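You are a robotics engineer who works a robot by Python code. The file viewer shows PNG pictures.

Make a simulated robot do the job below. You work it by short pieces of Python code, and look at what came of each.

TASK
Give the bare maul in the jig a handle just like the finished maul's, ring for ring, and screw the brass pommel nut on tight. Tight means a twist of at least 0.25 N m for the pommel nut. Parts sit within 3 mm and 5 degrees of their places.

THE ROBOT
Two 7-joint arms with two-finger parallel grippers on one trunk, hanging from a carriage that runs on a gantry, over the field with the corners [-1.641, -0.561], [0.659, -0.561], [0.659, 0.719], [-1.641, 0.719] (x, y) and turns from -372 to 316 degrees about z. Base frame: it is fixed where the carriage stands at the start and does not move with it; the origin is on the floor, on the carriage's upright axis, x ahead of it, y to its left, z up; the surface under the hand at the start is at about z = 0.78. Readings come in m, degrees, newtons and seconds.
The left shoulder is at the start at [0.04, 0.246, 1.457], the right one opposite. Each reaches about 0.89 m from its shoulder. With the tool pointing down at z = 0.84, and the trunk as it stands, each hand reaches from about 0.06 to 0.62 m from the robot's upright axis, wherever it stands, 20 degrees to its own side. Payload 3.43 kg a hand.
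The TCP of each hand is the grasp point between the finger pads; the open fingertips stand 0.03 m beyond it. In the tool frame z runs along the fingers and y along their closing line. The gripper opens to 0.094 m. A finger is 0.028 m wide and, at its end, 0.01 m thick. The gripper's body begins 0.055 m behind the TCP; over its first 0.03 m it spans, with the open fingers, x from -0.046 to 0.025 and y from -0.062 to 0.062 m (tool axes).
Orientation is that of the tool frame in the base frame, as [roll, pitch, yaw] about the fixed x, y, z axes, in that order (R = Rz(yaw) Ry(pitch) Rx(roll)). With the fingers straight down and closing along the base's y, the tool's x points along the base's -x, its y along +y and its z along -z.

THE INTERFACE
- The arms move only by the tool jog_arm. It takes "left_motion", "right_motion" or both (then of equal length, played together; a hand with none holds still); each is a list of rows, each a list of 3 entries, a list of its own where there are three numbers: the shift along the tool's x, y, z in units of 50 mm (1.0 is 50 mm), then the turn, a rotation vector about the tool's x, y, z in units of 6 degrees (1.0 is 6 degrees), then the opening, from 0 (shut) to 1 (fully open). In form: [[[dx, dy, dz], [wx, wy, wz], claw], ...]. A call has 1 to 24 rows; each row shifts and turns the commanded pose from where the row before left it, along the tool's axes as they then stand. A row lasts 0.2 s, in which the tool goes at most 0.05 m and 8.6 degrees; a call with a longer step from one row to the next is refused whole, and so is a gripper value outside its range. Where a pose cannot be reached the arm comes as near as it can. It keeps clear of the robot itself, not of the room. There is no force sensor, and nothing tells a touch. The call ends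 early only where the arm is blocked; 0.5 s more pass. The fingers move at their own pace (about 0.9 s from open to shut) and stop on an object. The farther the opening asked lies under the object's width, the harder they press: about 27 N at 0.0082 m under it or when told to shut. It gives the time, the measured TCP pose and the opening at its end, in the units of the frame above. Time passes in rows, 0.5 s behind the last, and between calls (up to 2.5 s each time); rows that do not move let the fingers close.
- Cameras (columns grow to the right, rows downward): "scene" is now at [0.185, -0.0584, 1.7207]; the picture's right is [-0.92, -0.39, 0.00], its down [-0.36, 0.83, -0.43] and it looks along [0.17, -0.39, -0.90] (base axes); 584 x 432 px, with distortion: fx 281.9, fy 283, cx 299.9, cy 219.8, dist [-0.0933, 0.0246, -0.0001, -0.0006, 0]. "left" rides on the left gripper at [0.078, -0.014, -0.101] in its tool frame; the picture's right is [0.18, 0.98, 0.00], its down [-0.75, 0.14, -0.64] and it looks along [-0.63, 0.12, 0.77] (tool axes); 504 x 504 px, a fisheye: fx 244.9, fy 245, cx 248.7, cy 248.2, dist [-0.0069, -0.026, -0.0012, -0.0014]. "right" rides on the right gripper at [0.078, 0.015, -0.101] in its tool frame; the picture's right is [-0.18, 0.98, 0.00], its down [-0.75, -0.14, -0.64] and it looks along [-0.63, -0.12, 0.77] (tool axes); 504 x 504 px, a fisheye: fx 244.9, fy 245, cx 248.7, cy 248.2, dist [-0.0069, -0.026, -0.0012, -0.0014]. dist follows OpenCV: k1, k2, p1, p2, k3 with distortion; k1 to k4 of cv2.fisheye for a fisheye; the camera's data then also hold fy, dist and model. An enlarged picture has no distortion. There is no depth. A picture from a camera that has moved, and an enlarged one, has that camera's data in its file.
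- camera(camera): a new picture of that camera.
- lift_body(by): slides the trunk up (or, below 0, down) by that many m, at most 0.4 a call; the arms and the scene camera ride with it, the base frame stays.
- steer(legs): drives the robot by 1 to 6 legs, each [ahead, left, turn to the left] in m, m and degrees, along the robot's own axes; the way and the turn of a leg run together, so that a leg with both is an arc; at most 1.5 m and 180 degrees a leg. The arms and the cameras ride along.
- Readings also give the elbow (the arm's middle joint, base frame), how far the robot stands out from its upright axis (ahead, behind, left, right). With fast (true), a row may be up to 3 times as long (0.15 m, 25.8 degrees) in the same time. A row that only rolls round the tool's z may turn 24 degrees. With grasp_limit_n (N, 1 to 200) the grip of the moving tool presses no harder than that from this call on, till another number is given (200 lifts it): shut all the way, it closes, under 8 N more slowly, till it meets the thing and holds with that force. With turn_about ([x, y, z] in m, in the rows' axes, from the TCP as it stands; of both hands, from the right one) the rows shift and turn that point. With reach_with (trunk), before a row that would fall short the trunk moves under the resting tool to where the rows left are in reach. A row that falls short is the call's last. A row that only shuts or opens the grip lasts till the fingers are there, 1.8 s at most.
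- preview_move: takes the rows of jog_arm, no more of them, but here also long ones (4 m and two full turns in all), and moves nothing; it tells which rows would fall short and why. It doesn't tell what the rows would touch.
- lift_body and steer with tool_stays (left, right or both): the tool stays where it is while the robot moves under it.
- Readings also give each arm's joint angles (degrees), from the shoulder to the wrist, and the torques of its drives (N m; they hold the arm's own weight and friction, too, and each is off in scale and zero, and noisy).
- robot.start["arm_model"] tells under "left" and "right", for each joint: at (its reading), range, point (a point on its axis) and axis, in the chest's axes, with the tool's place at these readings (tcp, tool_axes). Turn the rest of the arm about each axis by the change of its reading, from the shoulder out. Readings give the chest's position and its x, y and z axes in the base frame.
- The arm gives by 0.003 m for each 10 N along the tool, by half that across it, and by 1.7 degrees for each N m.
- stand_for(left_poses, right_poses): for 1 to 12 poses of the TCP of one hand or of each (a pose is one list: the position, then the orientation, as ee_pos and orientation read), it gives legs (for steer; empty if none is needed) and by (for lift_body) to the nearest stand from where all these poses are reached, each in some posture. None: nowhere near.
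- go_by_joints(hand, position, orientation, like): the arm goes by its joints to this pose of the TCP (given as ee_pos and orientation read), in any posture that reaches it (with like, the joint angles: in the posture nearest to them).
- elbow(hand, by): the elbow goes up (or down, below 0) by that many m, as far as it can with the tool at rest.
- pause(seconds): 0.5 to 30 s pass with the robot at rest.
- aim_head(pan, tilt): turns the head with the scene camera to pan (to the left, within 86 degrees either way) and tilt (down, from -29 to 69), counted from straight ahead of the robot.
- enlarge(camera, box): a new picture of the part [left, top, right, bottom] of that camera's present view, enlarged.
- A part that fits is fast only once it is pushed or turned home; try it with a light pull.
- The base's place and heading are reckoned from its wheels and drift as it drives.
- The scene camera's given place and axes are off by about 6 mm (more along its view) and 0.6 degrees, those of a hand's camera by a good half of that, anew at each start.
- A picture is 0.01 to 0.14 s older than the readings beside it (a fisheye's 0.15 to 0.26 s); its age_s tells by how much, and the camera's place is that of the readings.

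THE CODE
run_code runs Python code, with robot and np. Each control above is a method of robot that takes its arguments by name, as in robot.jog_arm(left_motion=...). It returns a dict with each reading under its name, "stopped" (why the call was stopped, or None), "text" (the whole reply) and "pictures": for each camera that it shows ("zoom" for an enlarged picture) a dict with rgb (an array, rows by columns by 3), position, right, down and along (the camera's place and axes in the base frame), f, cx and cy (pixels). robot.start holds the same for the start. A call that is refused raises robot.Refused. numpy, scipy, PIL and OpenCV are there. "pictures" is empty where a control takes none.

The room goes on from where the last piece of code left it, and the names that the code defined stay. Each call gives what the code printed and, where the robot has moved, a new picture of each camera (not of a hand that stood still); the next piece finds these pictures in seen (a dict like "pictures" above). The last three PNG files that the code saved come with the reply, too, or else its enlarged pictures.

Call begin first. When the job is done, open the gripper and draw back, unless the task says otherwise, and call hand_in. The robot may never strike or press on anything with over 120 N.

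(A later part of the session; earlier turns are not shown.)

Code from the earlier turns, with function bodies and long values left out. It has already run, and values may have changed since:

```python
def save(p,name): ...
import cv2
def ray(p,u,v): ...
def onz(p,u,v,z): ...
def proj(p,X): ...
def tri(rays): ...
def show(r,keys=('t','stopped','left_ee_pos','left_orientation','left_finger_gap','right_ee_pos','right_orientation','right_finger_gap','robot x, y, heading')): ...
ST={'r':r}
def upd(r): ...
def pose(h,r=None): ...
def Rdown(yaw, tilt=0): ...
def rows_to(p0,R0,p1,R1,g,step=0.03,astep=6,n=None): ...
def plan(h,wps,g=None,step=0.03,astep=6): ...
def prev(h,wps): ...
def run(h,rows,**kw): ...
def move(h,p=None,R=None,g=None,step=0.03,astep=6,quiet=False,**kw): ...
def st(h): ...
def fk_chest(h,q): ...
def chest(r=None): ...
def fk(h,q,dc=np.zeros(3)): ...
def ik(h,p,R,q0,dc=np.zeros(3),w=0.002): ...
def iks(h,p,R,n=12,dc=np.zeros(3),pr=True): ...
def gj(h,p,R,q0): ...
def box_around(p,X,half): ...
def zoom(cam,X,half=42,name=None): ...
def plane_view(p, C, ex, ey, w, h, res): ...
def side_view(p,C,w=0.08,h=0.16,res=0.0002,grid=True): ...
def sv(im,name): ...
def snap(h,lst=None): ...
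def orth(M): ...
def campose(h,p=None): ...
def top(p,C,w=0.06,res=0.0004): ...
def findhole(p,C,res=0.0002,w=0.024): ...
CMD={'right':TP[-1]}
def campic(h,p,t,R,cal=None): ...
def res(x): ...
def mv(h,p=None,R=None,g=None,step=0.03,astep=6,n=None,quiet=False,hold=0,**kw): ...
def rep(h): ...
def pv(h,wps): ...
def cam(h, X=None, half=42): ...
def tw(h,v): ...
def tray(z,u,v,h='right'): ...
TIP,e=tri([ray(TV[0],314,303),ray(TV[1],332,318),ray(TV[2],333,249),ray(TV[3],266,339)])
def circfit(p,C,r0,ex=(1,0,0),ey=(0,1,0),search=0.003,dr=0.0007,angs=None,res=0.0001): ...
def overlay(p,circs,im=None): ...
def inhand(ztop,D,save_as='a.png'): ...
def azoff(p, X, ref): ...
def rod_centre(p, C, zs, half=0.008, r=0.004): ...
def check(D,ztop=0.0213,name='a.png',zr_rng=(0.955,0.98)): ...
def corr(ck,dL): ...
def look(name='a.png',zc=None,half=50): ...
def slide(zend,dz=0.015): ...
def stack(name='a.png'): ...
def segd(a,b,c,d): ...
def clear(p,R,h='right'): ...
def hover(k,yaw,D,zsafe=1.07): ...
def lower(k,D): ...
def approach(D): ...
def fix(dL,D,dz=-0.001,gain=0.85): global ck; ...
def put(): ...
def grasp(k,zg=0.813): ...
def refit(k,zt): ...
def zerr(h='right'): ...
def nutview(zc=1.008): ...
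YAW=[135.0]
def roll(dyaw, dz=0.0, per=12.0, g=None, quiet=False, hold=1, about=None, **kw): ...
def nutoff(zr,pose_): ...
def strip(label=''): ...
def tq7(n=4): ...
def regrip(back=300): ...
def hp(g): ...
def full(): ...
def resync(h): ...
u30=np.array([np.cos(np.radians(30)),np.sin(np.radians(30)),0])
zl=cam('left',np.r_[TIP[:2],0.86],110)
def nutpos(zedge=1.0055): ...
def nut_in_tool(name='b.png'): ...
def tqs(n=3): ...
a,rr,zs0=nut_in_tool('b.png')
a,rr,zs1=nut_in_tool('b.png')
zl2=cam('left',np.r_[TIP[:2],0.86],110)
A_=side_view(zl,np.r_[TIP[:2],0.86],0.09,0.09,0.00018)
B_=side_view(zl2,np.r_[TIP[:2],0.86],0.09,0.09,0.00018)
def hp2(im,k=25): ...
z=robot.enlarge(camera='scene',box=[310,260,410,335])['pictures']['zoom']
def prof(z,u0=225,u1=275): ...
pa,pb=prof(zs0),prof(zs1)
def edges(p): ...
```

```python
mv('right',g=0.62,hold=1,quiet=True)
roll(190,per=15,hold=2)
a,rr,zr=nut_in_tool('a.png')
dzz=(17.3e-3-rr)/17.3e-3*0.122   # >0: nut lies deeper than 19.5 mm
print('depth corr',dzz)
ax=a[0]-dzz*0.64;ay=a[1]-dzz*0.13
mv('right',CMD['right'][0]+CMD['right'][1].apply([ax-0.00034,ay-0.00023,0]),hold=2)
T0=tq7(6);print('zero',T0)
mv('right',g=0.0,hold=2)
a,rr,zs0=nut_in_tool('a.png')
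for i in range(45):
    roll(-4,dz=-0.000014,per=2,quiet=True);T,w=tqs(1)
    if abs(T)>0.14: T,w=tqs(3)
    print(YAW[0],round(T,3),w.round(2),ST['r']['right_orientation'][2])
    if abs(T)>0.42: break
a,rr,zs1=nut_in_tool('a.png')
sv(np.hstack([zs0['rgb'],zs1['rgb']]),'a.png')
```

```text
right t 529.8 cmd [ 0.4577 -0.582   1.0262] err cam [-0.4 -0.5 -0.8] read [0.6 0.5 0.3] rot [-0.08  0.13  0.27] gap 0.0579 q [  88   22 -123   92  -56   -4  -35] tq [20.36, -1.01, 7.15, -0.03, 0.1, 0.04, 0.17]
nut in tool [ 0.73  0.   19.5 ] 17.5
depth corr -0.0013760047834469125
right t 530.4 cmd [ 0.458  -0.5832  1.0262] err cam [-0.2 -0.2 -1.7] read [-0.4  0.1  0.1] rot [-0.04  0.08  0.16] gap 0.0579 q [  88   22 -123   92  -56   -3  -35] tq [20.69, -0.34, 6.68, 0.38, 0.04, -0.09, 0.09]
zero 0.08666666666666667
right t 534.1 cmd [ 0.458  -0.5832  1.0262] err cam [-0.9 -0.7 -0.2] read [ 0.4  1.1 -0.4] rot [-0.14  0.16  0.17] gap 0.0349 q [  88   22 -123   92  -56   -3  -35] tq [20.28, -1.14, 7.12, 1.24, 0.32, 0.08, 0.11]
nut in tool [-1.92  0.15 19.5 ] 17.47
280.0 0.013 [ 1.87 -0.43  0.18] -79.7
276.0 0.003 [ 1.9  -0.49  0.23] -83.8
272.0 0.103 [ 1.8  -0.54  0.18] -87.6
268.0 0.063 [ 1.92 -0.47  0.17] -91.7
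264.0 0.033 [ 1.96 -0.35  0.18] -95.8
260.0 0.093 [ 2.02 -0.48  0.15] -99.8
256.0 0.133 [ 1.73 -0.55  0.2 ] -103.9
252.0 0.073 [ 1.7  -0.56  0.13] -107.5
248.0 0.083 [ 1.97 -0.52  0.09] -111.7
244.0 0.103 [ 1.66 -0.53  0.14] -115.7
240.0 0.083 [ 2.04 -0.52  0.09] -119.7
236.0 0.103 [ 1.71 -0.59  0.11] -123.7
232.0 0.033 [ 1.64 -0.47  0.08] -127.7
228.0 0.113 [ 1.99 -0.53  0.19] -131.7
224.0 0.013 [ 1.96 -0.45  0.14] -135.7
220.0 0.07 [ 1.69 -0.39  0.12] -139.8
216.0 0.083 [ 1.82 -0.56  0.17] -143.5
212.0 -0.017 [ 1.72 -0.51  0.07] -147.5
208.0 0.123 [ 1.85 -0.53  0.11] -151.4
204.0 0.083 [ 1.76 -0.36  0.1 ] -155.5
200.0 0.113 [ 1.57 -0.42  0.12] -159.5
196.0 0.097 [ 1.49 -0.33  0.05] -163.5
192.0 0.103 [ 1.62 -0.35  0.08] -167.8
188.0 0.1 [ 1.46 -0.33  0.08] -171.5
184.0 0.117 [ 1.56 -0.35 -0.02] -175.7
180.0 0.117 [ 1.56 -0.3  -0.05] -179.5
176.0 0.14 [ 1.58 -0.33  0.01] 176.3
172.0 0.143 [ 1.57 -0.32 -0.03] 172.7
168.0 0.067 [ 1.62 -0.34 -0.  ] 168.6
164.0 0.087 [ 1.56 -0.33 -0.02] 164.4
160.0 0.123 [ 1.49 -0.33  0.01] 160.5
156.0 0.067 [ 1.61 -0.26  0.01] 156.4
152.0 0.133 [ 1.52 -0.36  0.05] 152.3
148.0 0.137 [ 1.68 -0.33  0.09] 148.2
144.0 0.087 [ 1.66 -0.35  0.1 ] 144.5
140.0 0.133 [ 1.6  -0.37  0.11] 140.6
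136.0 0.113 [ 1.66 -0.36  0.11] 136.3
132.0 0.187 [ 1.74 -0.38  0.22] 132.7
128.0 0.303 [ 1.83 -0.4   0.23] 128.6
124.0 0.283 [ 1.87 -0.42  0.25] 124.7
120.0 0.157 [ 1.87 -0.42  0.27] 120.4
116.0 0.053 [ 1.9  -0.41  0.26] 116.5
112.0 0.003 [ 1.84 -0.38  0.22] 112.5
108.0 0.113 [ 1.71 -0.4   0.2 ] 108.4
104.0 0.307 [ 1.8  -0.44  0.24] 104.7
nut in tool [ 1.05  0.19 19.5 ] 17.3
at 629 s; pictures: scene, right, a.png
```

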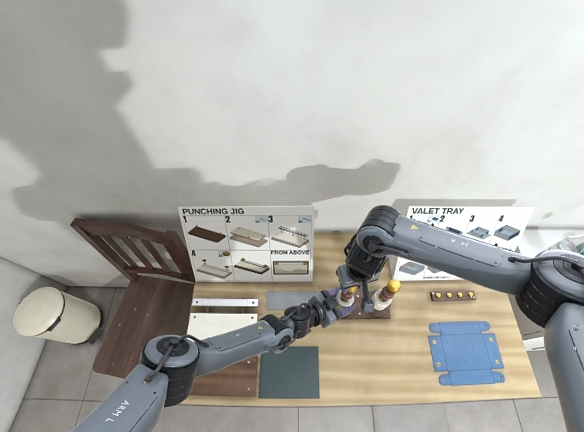

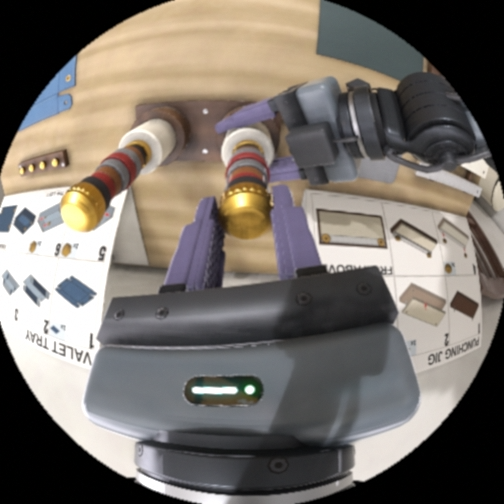

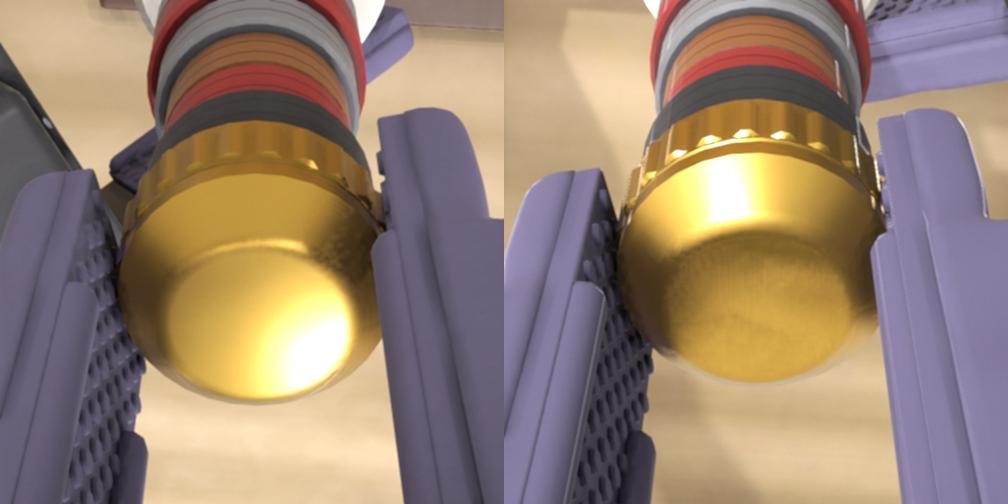

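```python
print([round(upd(robot.pause(seconds=1.0))['right_joint torques'][6]-T0,2) for i in range(8)])
def unwrap(zr,a):
    # ribs of the nut, unrolled in the tool frame
    t,R=CMD['right'];ang=np.radians(np.arange(-60,60,0.2));zz=np.arange(0.018,0.036,0.0001)
    A,Z=np.meshgrid(ang,zz);X=np.stack([a[0]+0.0176*np.cos(A),a[1]+0.0176*np.sin(A),Z],-1).reshape(-1,3)
    uv=proj(zr,t+R.apply(X)).reshape(A.shape+(2,)).astype(np.float32)
    return cv2.remap(np.ascontiguousarray(zr['rgb']),uv[...,0],uv[...,1],cv2.INTER_CUBIC)
ims=[]
for i in range(10):
    if i: roll(-1.5,per=1.5,quiet=True,hold=0)
    T1=ST['r']['right_joint torques'][6]-T0;T,w=tqs(3);a,rr,zr=nut_in_tool('a.png')
    print(YAW[0],round(T1,2),round(T,3),w.round(2),ST['r']['right_orientation'][2],ST['r']['right_finger_gap'],ST['r']['left_finger_gap'])
    im=unwrap(zr,a)[:90].copy();cv2.putText(im,'%.1f'%YAW[0],(2,20),0,0.6,(0,0,255),2);ims.append(im)
sv(np.vstack(ims),'a.png')
```

```text
[0.29, 0.23, 0.27, 0.3, 0.3, 0.25, 0.26, 0.27]
nut in tool [ 1.02  0.19 19.5 ] 17.31
104.0 0.27 0.24 [ 1.8  -0.44  0.26] 104.6 0.0341 0.0579
nut in tool [ 0.6   0.19 19.5 ] 17.3
102.5 0.22 0.257 [ 1.7  -0.39  0.23] 102.9 0.0339 0.0579
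nut in tool [ 1.01  0.18 19.5 ] 17.31
101.0 0.3 0.32 [ 1.71 -0.42  0.19] 101.7 0.0339 0.0579
nut in tool [ 0.88  0.18 19.5 ] 17.3
99.5 0.45 0.41 [ 1.66 -0.45  0.23] 100.3 0.0343 0.0579
nut in tool [ 0.77  0.19 19.5 ] 17.32
98.0 0.56 0.52 [ 1.79 -0.47  0.3 ] 99.1 0.0344 0.0579
nut in tool [ 1.15  0.18 19.5 ] 17.34
96.5 0.6 0.547 [ 1.84 -0.54  0.28] 97.6 0.0345 0.0579
nut in tool [ 1.25  0.2  19.5 ] 17.34
95.0 0.55 0.497 [ 1.86 -0.54  0.29] 96.0 0.0347 0.0579
nut in tool [ 1.63  0.2  19.5 ] 17.34
93.5 0.48 0.503 [ 1.85 -0.48  0.28] 94.7 0.0346 0.0579
nut in tool [ 1.66  0.18 19.5 ] 17.35
92.0 0.42 0.453 [ 1.97 -0.5   0.28] 93.0 0.0351 0.0579
nut in tool [ 1.99  0.17 19.5 ] 17.36
90.5 0.51 0.443 [ 1.96 -0.49  0.32] 91.4 0.0352 0.0579
at 656 s; pictures: scene, right, a.png
```

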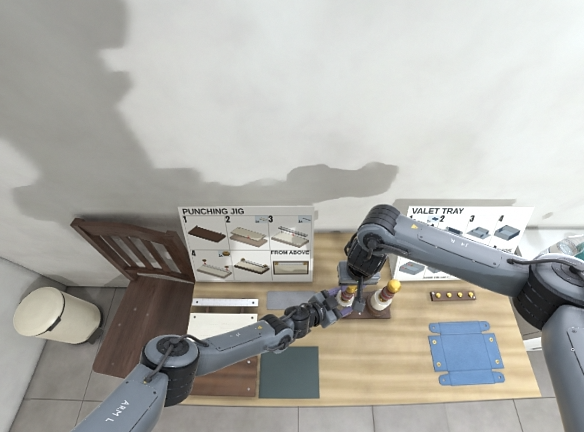

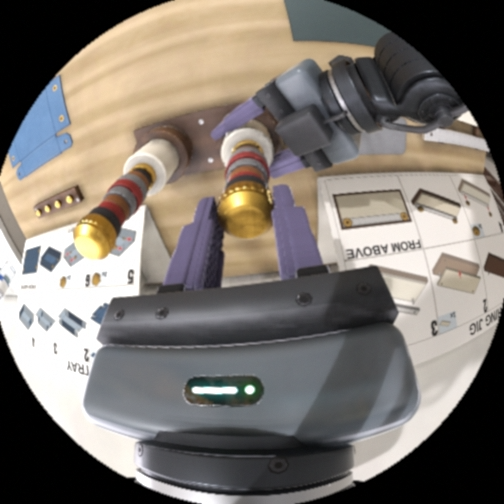

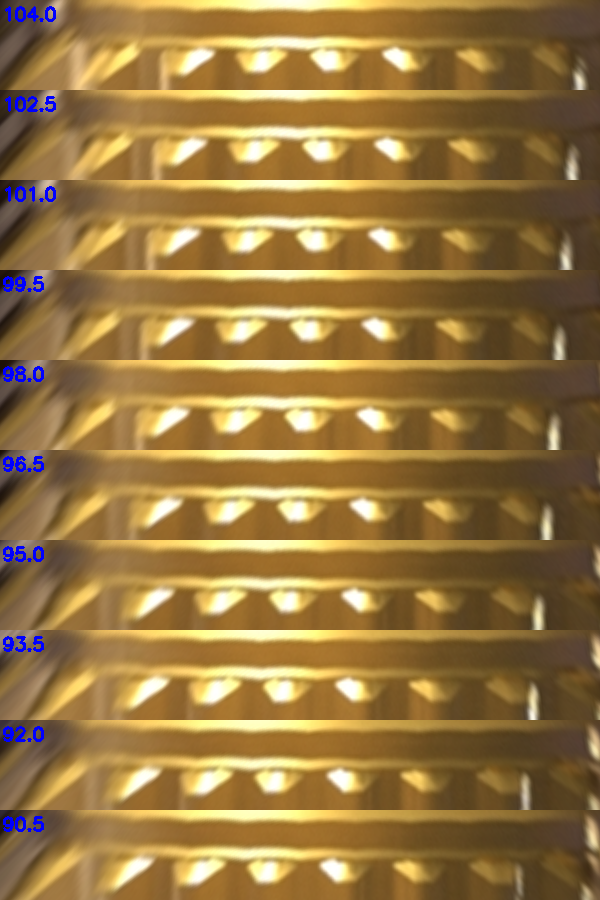

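```python
mv('right',g=0.7,hold=2)
print('free',tqs(4))
mv('right',CMD['right'][0]+[0,0,0.06],step=0.015)
mv('left',g=1.0,hold=2)
mv('left',CMD['left'][0]+0.08*u30+[0,0,0.01],step=0.012)
mv('right',[0.30,-0.45,1.12],Rdown(120),g=1.0)
mv('left',[0.60,-0.50,0.98],Rdown(30,55),step=0.02,hold=1)
C=np.r_[TIP[:2],0.92];zl3=cam('left',C,95);sv(side_view(zl3,C,0.16,0.22,0.00025),'a.png')
```

```text
right t 656.8 cmd [ 0.458  -0.5832  1.0255] err cam [-2.7 -2.1  0.3] read [ 0.5 -0.8  1.8] rot [ 0.12 -0.08 -0.05] gap 0.0662 q [ 69  28 -94  87 -75 -18 147] tq [19.63, 0.83, 7.27, 2.39, 0.06, -0.03, 0.1]
free (np.float64(-0.021666666666666667), array([ 1.725 , -0.3675,  0.1725]))
right t 660.2 cmd [ 0.458  -0.5832  1.0855] err cam [-2.5 -0.9  1.4] read [-0.9 -1.2  2.3] rot [ 0.04 -0.02 -0.06] gap 0.0662 q [  80   29 -100   95  -76  -10  155] tq [20.13, -0.29, 7.84, 0.86, -0.04, 0.01, 0.04]
left t 661.4 cmd [ 0.4658 -0.5781  0.866 ] err cam [-1.1  1.3  0.1] read [0.7 0.3 1.1] rot [-0.19 -0.11 -0.16] gap 0.0937 q [  37    3 -106   47   15    3   58] tq [20.72, -2.65, 5.27, 4.34, 2.1, 0.25, 0.14]
left t 663.3 cmd [ 0.5351 -0.5381  0.876 ] err cam [-2.1  1.   0.5] read [0.9 1.8 0.6] rot [-0.21 -0.06 -0.16] gap 0.0937 q [  38   18 -109   67   20   -2   54] tq [19.43, -0.51, 6.05, 4.61, 2.07, 0.31, 0.13]
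right t 665.3 cmd [ 0.3  -0.45  1.12] err cam [-1.1 -3.7  0.1] read [-0.1 -1.9  0.3] rot [ 0.18 -0.03  0.2 ] gap 0.094 q [  89   64 -111  129  -73  -13  122] tq [12.32, 0.32, 6.61, 1.95, 0.03, -0.05, 0.03]
left t 667.2 cmd [ 0.6  -0.5   0.98] err cam [-0.9  0.3 -0.7] read [ 1.6 -0.3  0.2] rot [-0.04 -0.17  0.15] gap 0.0937 q [  47   39 -110  102   12  -18   52] tq [17.74, 2.54, 6.83, 5.73, 1.83, 0.33, 0.14]
at 667 s; pictures: scene, right, left, a.png
```

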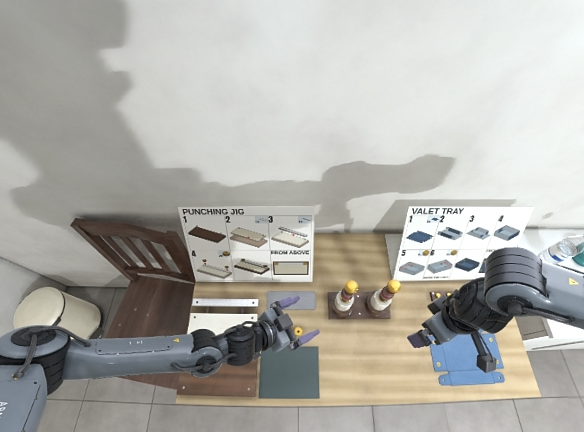

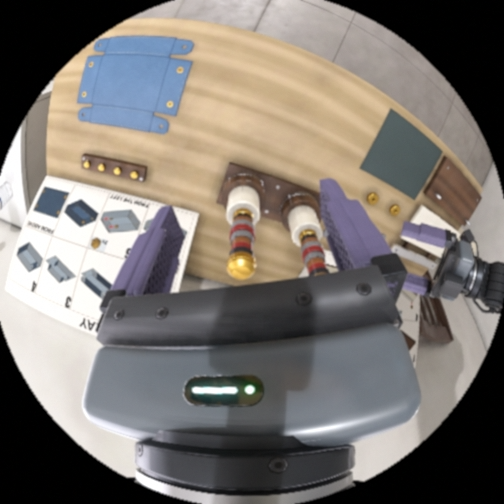

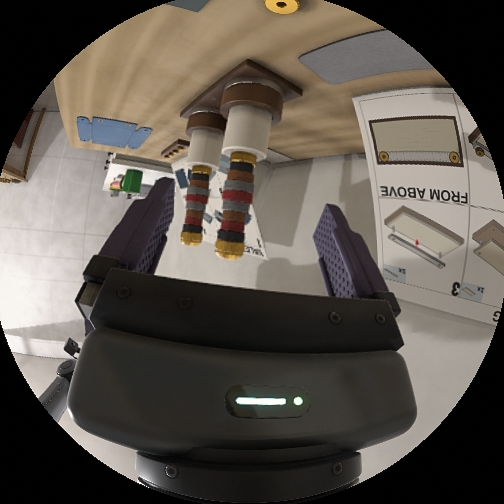

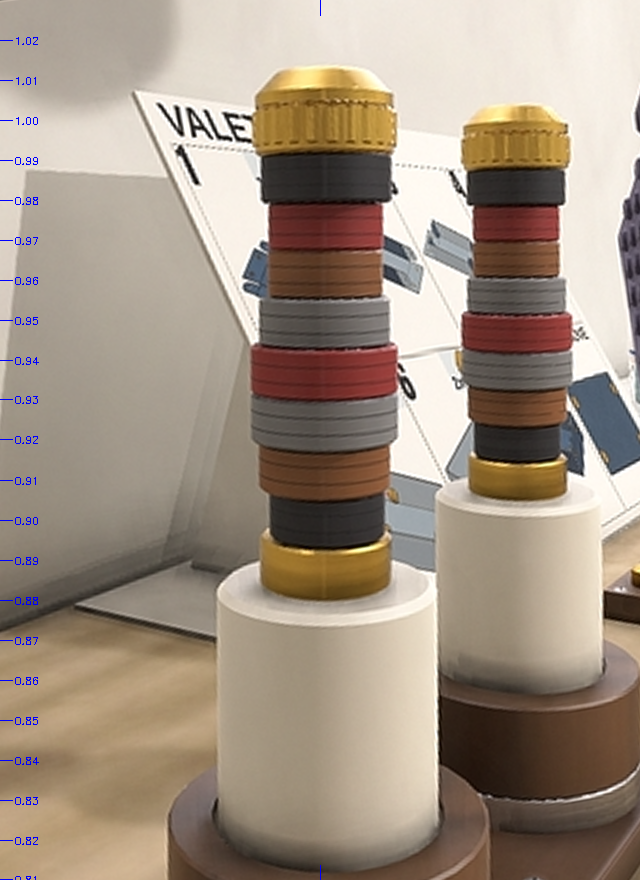

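```python
mv('right',[0.12,-0.42,1.13],Rdown(120))
pv('left',[([0.52,-0.44,1.02],Rdown(60,48)),([0.41,-0.46,1.01],Rdown(85,48))])
mv('left',[0.52,-0.44,1.02],Rdown(60,48),step=0.02,quiet=True)
mv('left',[0.41,-0.46,1.01],Rdown(85,48),step=0.02,hold=2)
Cn=np.r_[TIP[:2],0.925];Cf=np.array([0.3365,TIP[1],0.925])
za=cam('left',Cn,95);zb=cam('left',Cf,95)
sv(np.hstack([side_view(za,Cn,0.09,0.21,0.00022),side_view(zb,Cf,0.09,0.21,0.00022)]),'a.png')
```

```text
right t 669.1 cmd [ 0.12 -0.42  1.13] err cam [-2.  -2.7  0.7] read [ 0.3 -1.9  2.5] rot [ 0.22 -0.13  0.16] gap 0.094 q [  89   93 -106  120  -75   -8   85] tq [6.81, -0.22, 7.28, 1.06, -0.08, -0.16, 0.06]
every row is in reach
left t 672.6 cmd [ 0.41 -0.46  1.01] err cam [-2.5  0.2 -0.7] read [-0.9  0.   0.8] rot [-0.34 -0.19 -0.22] gap 0.0937 q [  33  -14 -114   71   71  -80   39] tq [13.38, -7.46, 5.65, 6.05, 0.53, 0.4, 0.11]
at 673 s; pictures: scene, right, left, a.png
```

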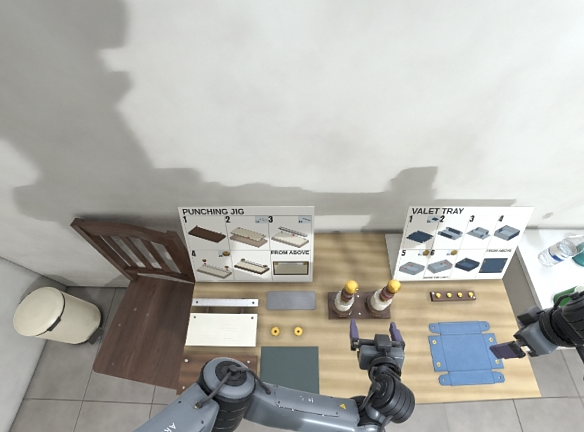

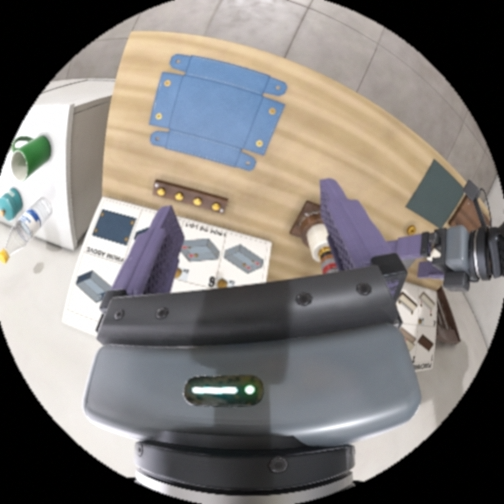

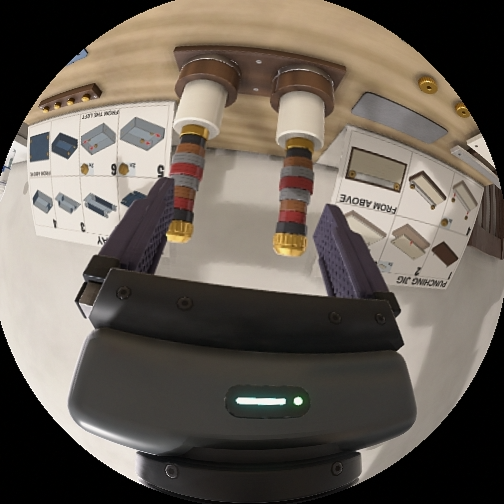

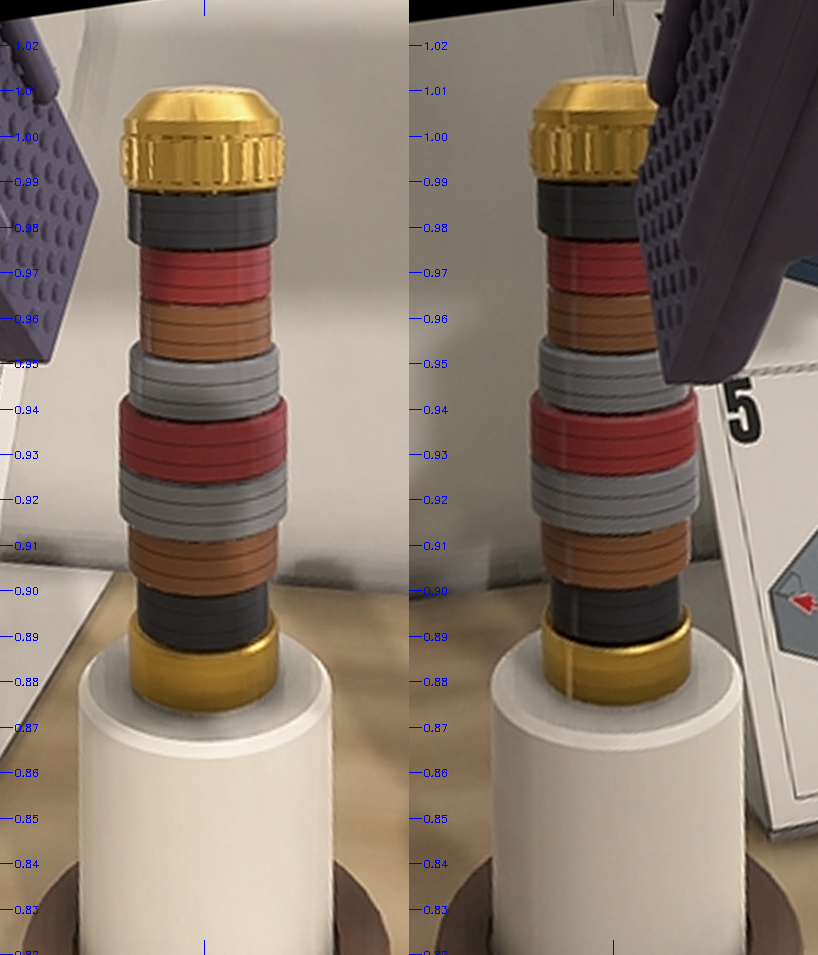

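```python
mv('left',[0.55,-0.44,1.08],Rdown(55,45),step=0.02,quiet=True)
mv('left',[0.70,-0.46,1.13],Rdown(30,40),step=0.02,hold=2)
z=robot.enlarge(camera='scene',box=[170,220,520,420])['pictures']['zoom'];save(z,'a.png')
```

```text
left t 676.8 cmd [ 0.7  -0.46  1.13] err cam [0.2 1.5 0.5] read [ 1.4  2.2 -0.8] rot [-0.1   0.14 -0.16] gap 0.0937 q [ 32  62 -63 136 -41 -32  70] tq [14.47, 6.1, 6.56, 5.5, 1.47, -0.04, 0.16]
at 677 s; pictures: scene, left, a.png
```

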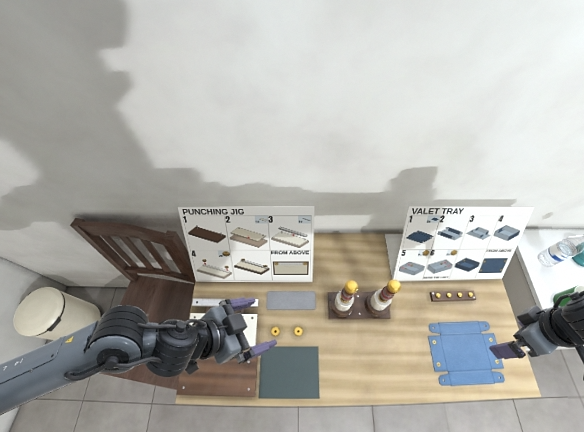

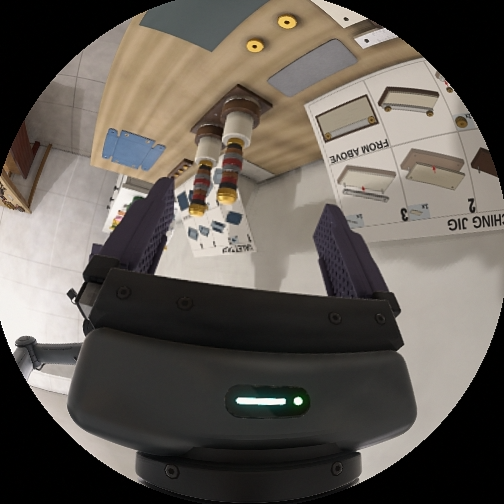

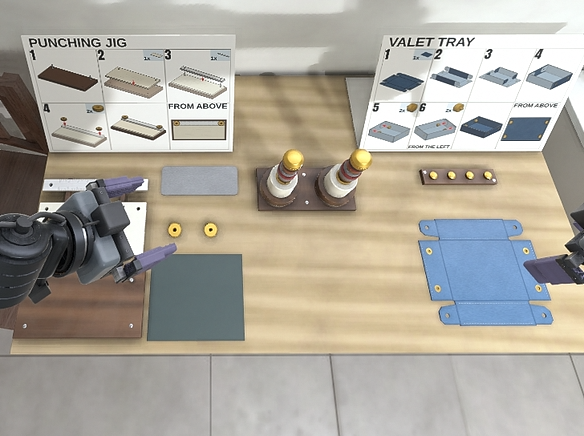

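Request:
hand_in()

```text
Handed in.
```

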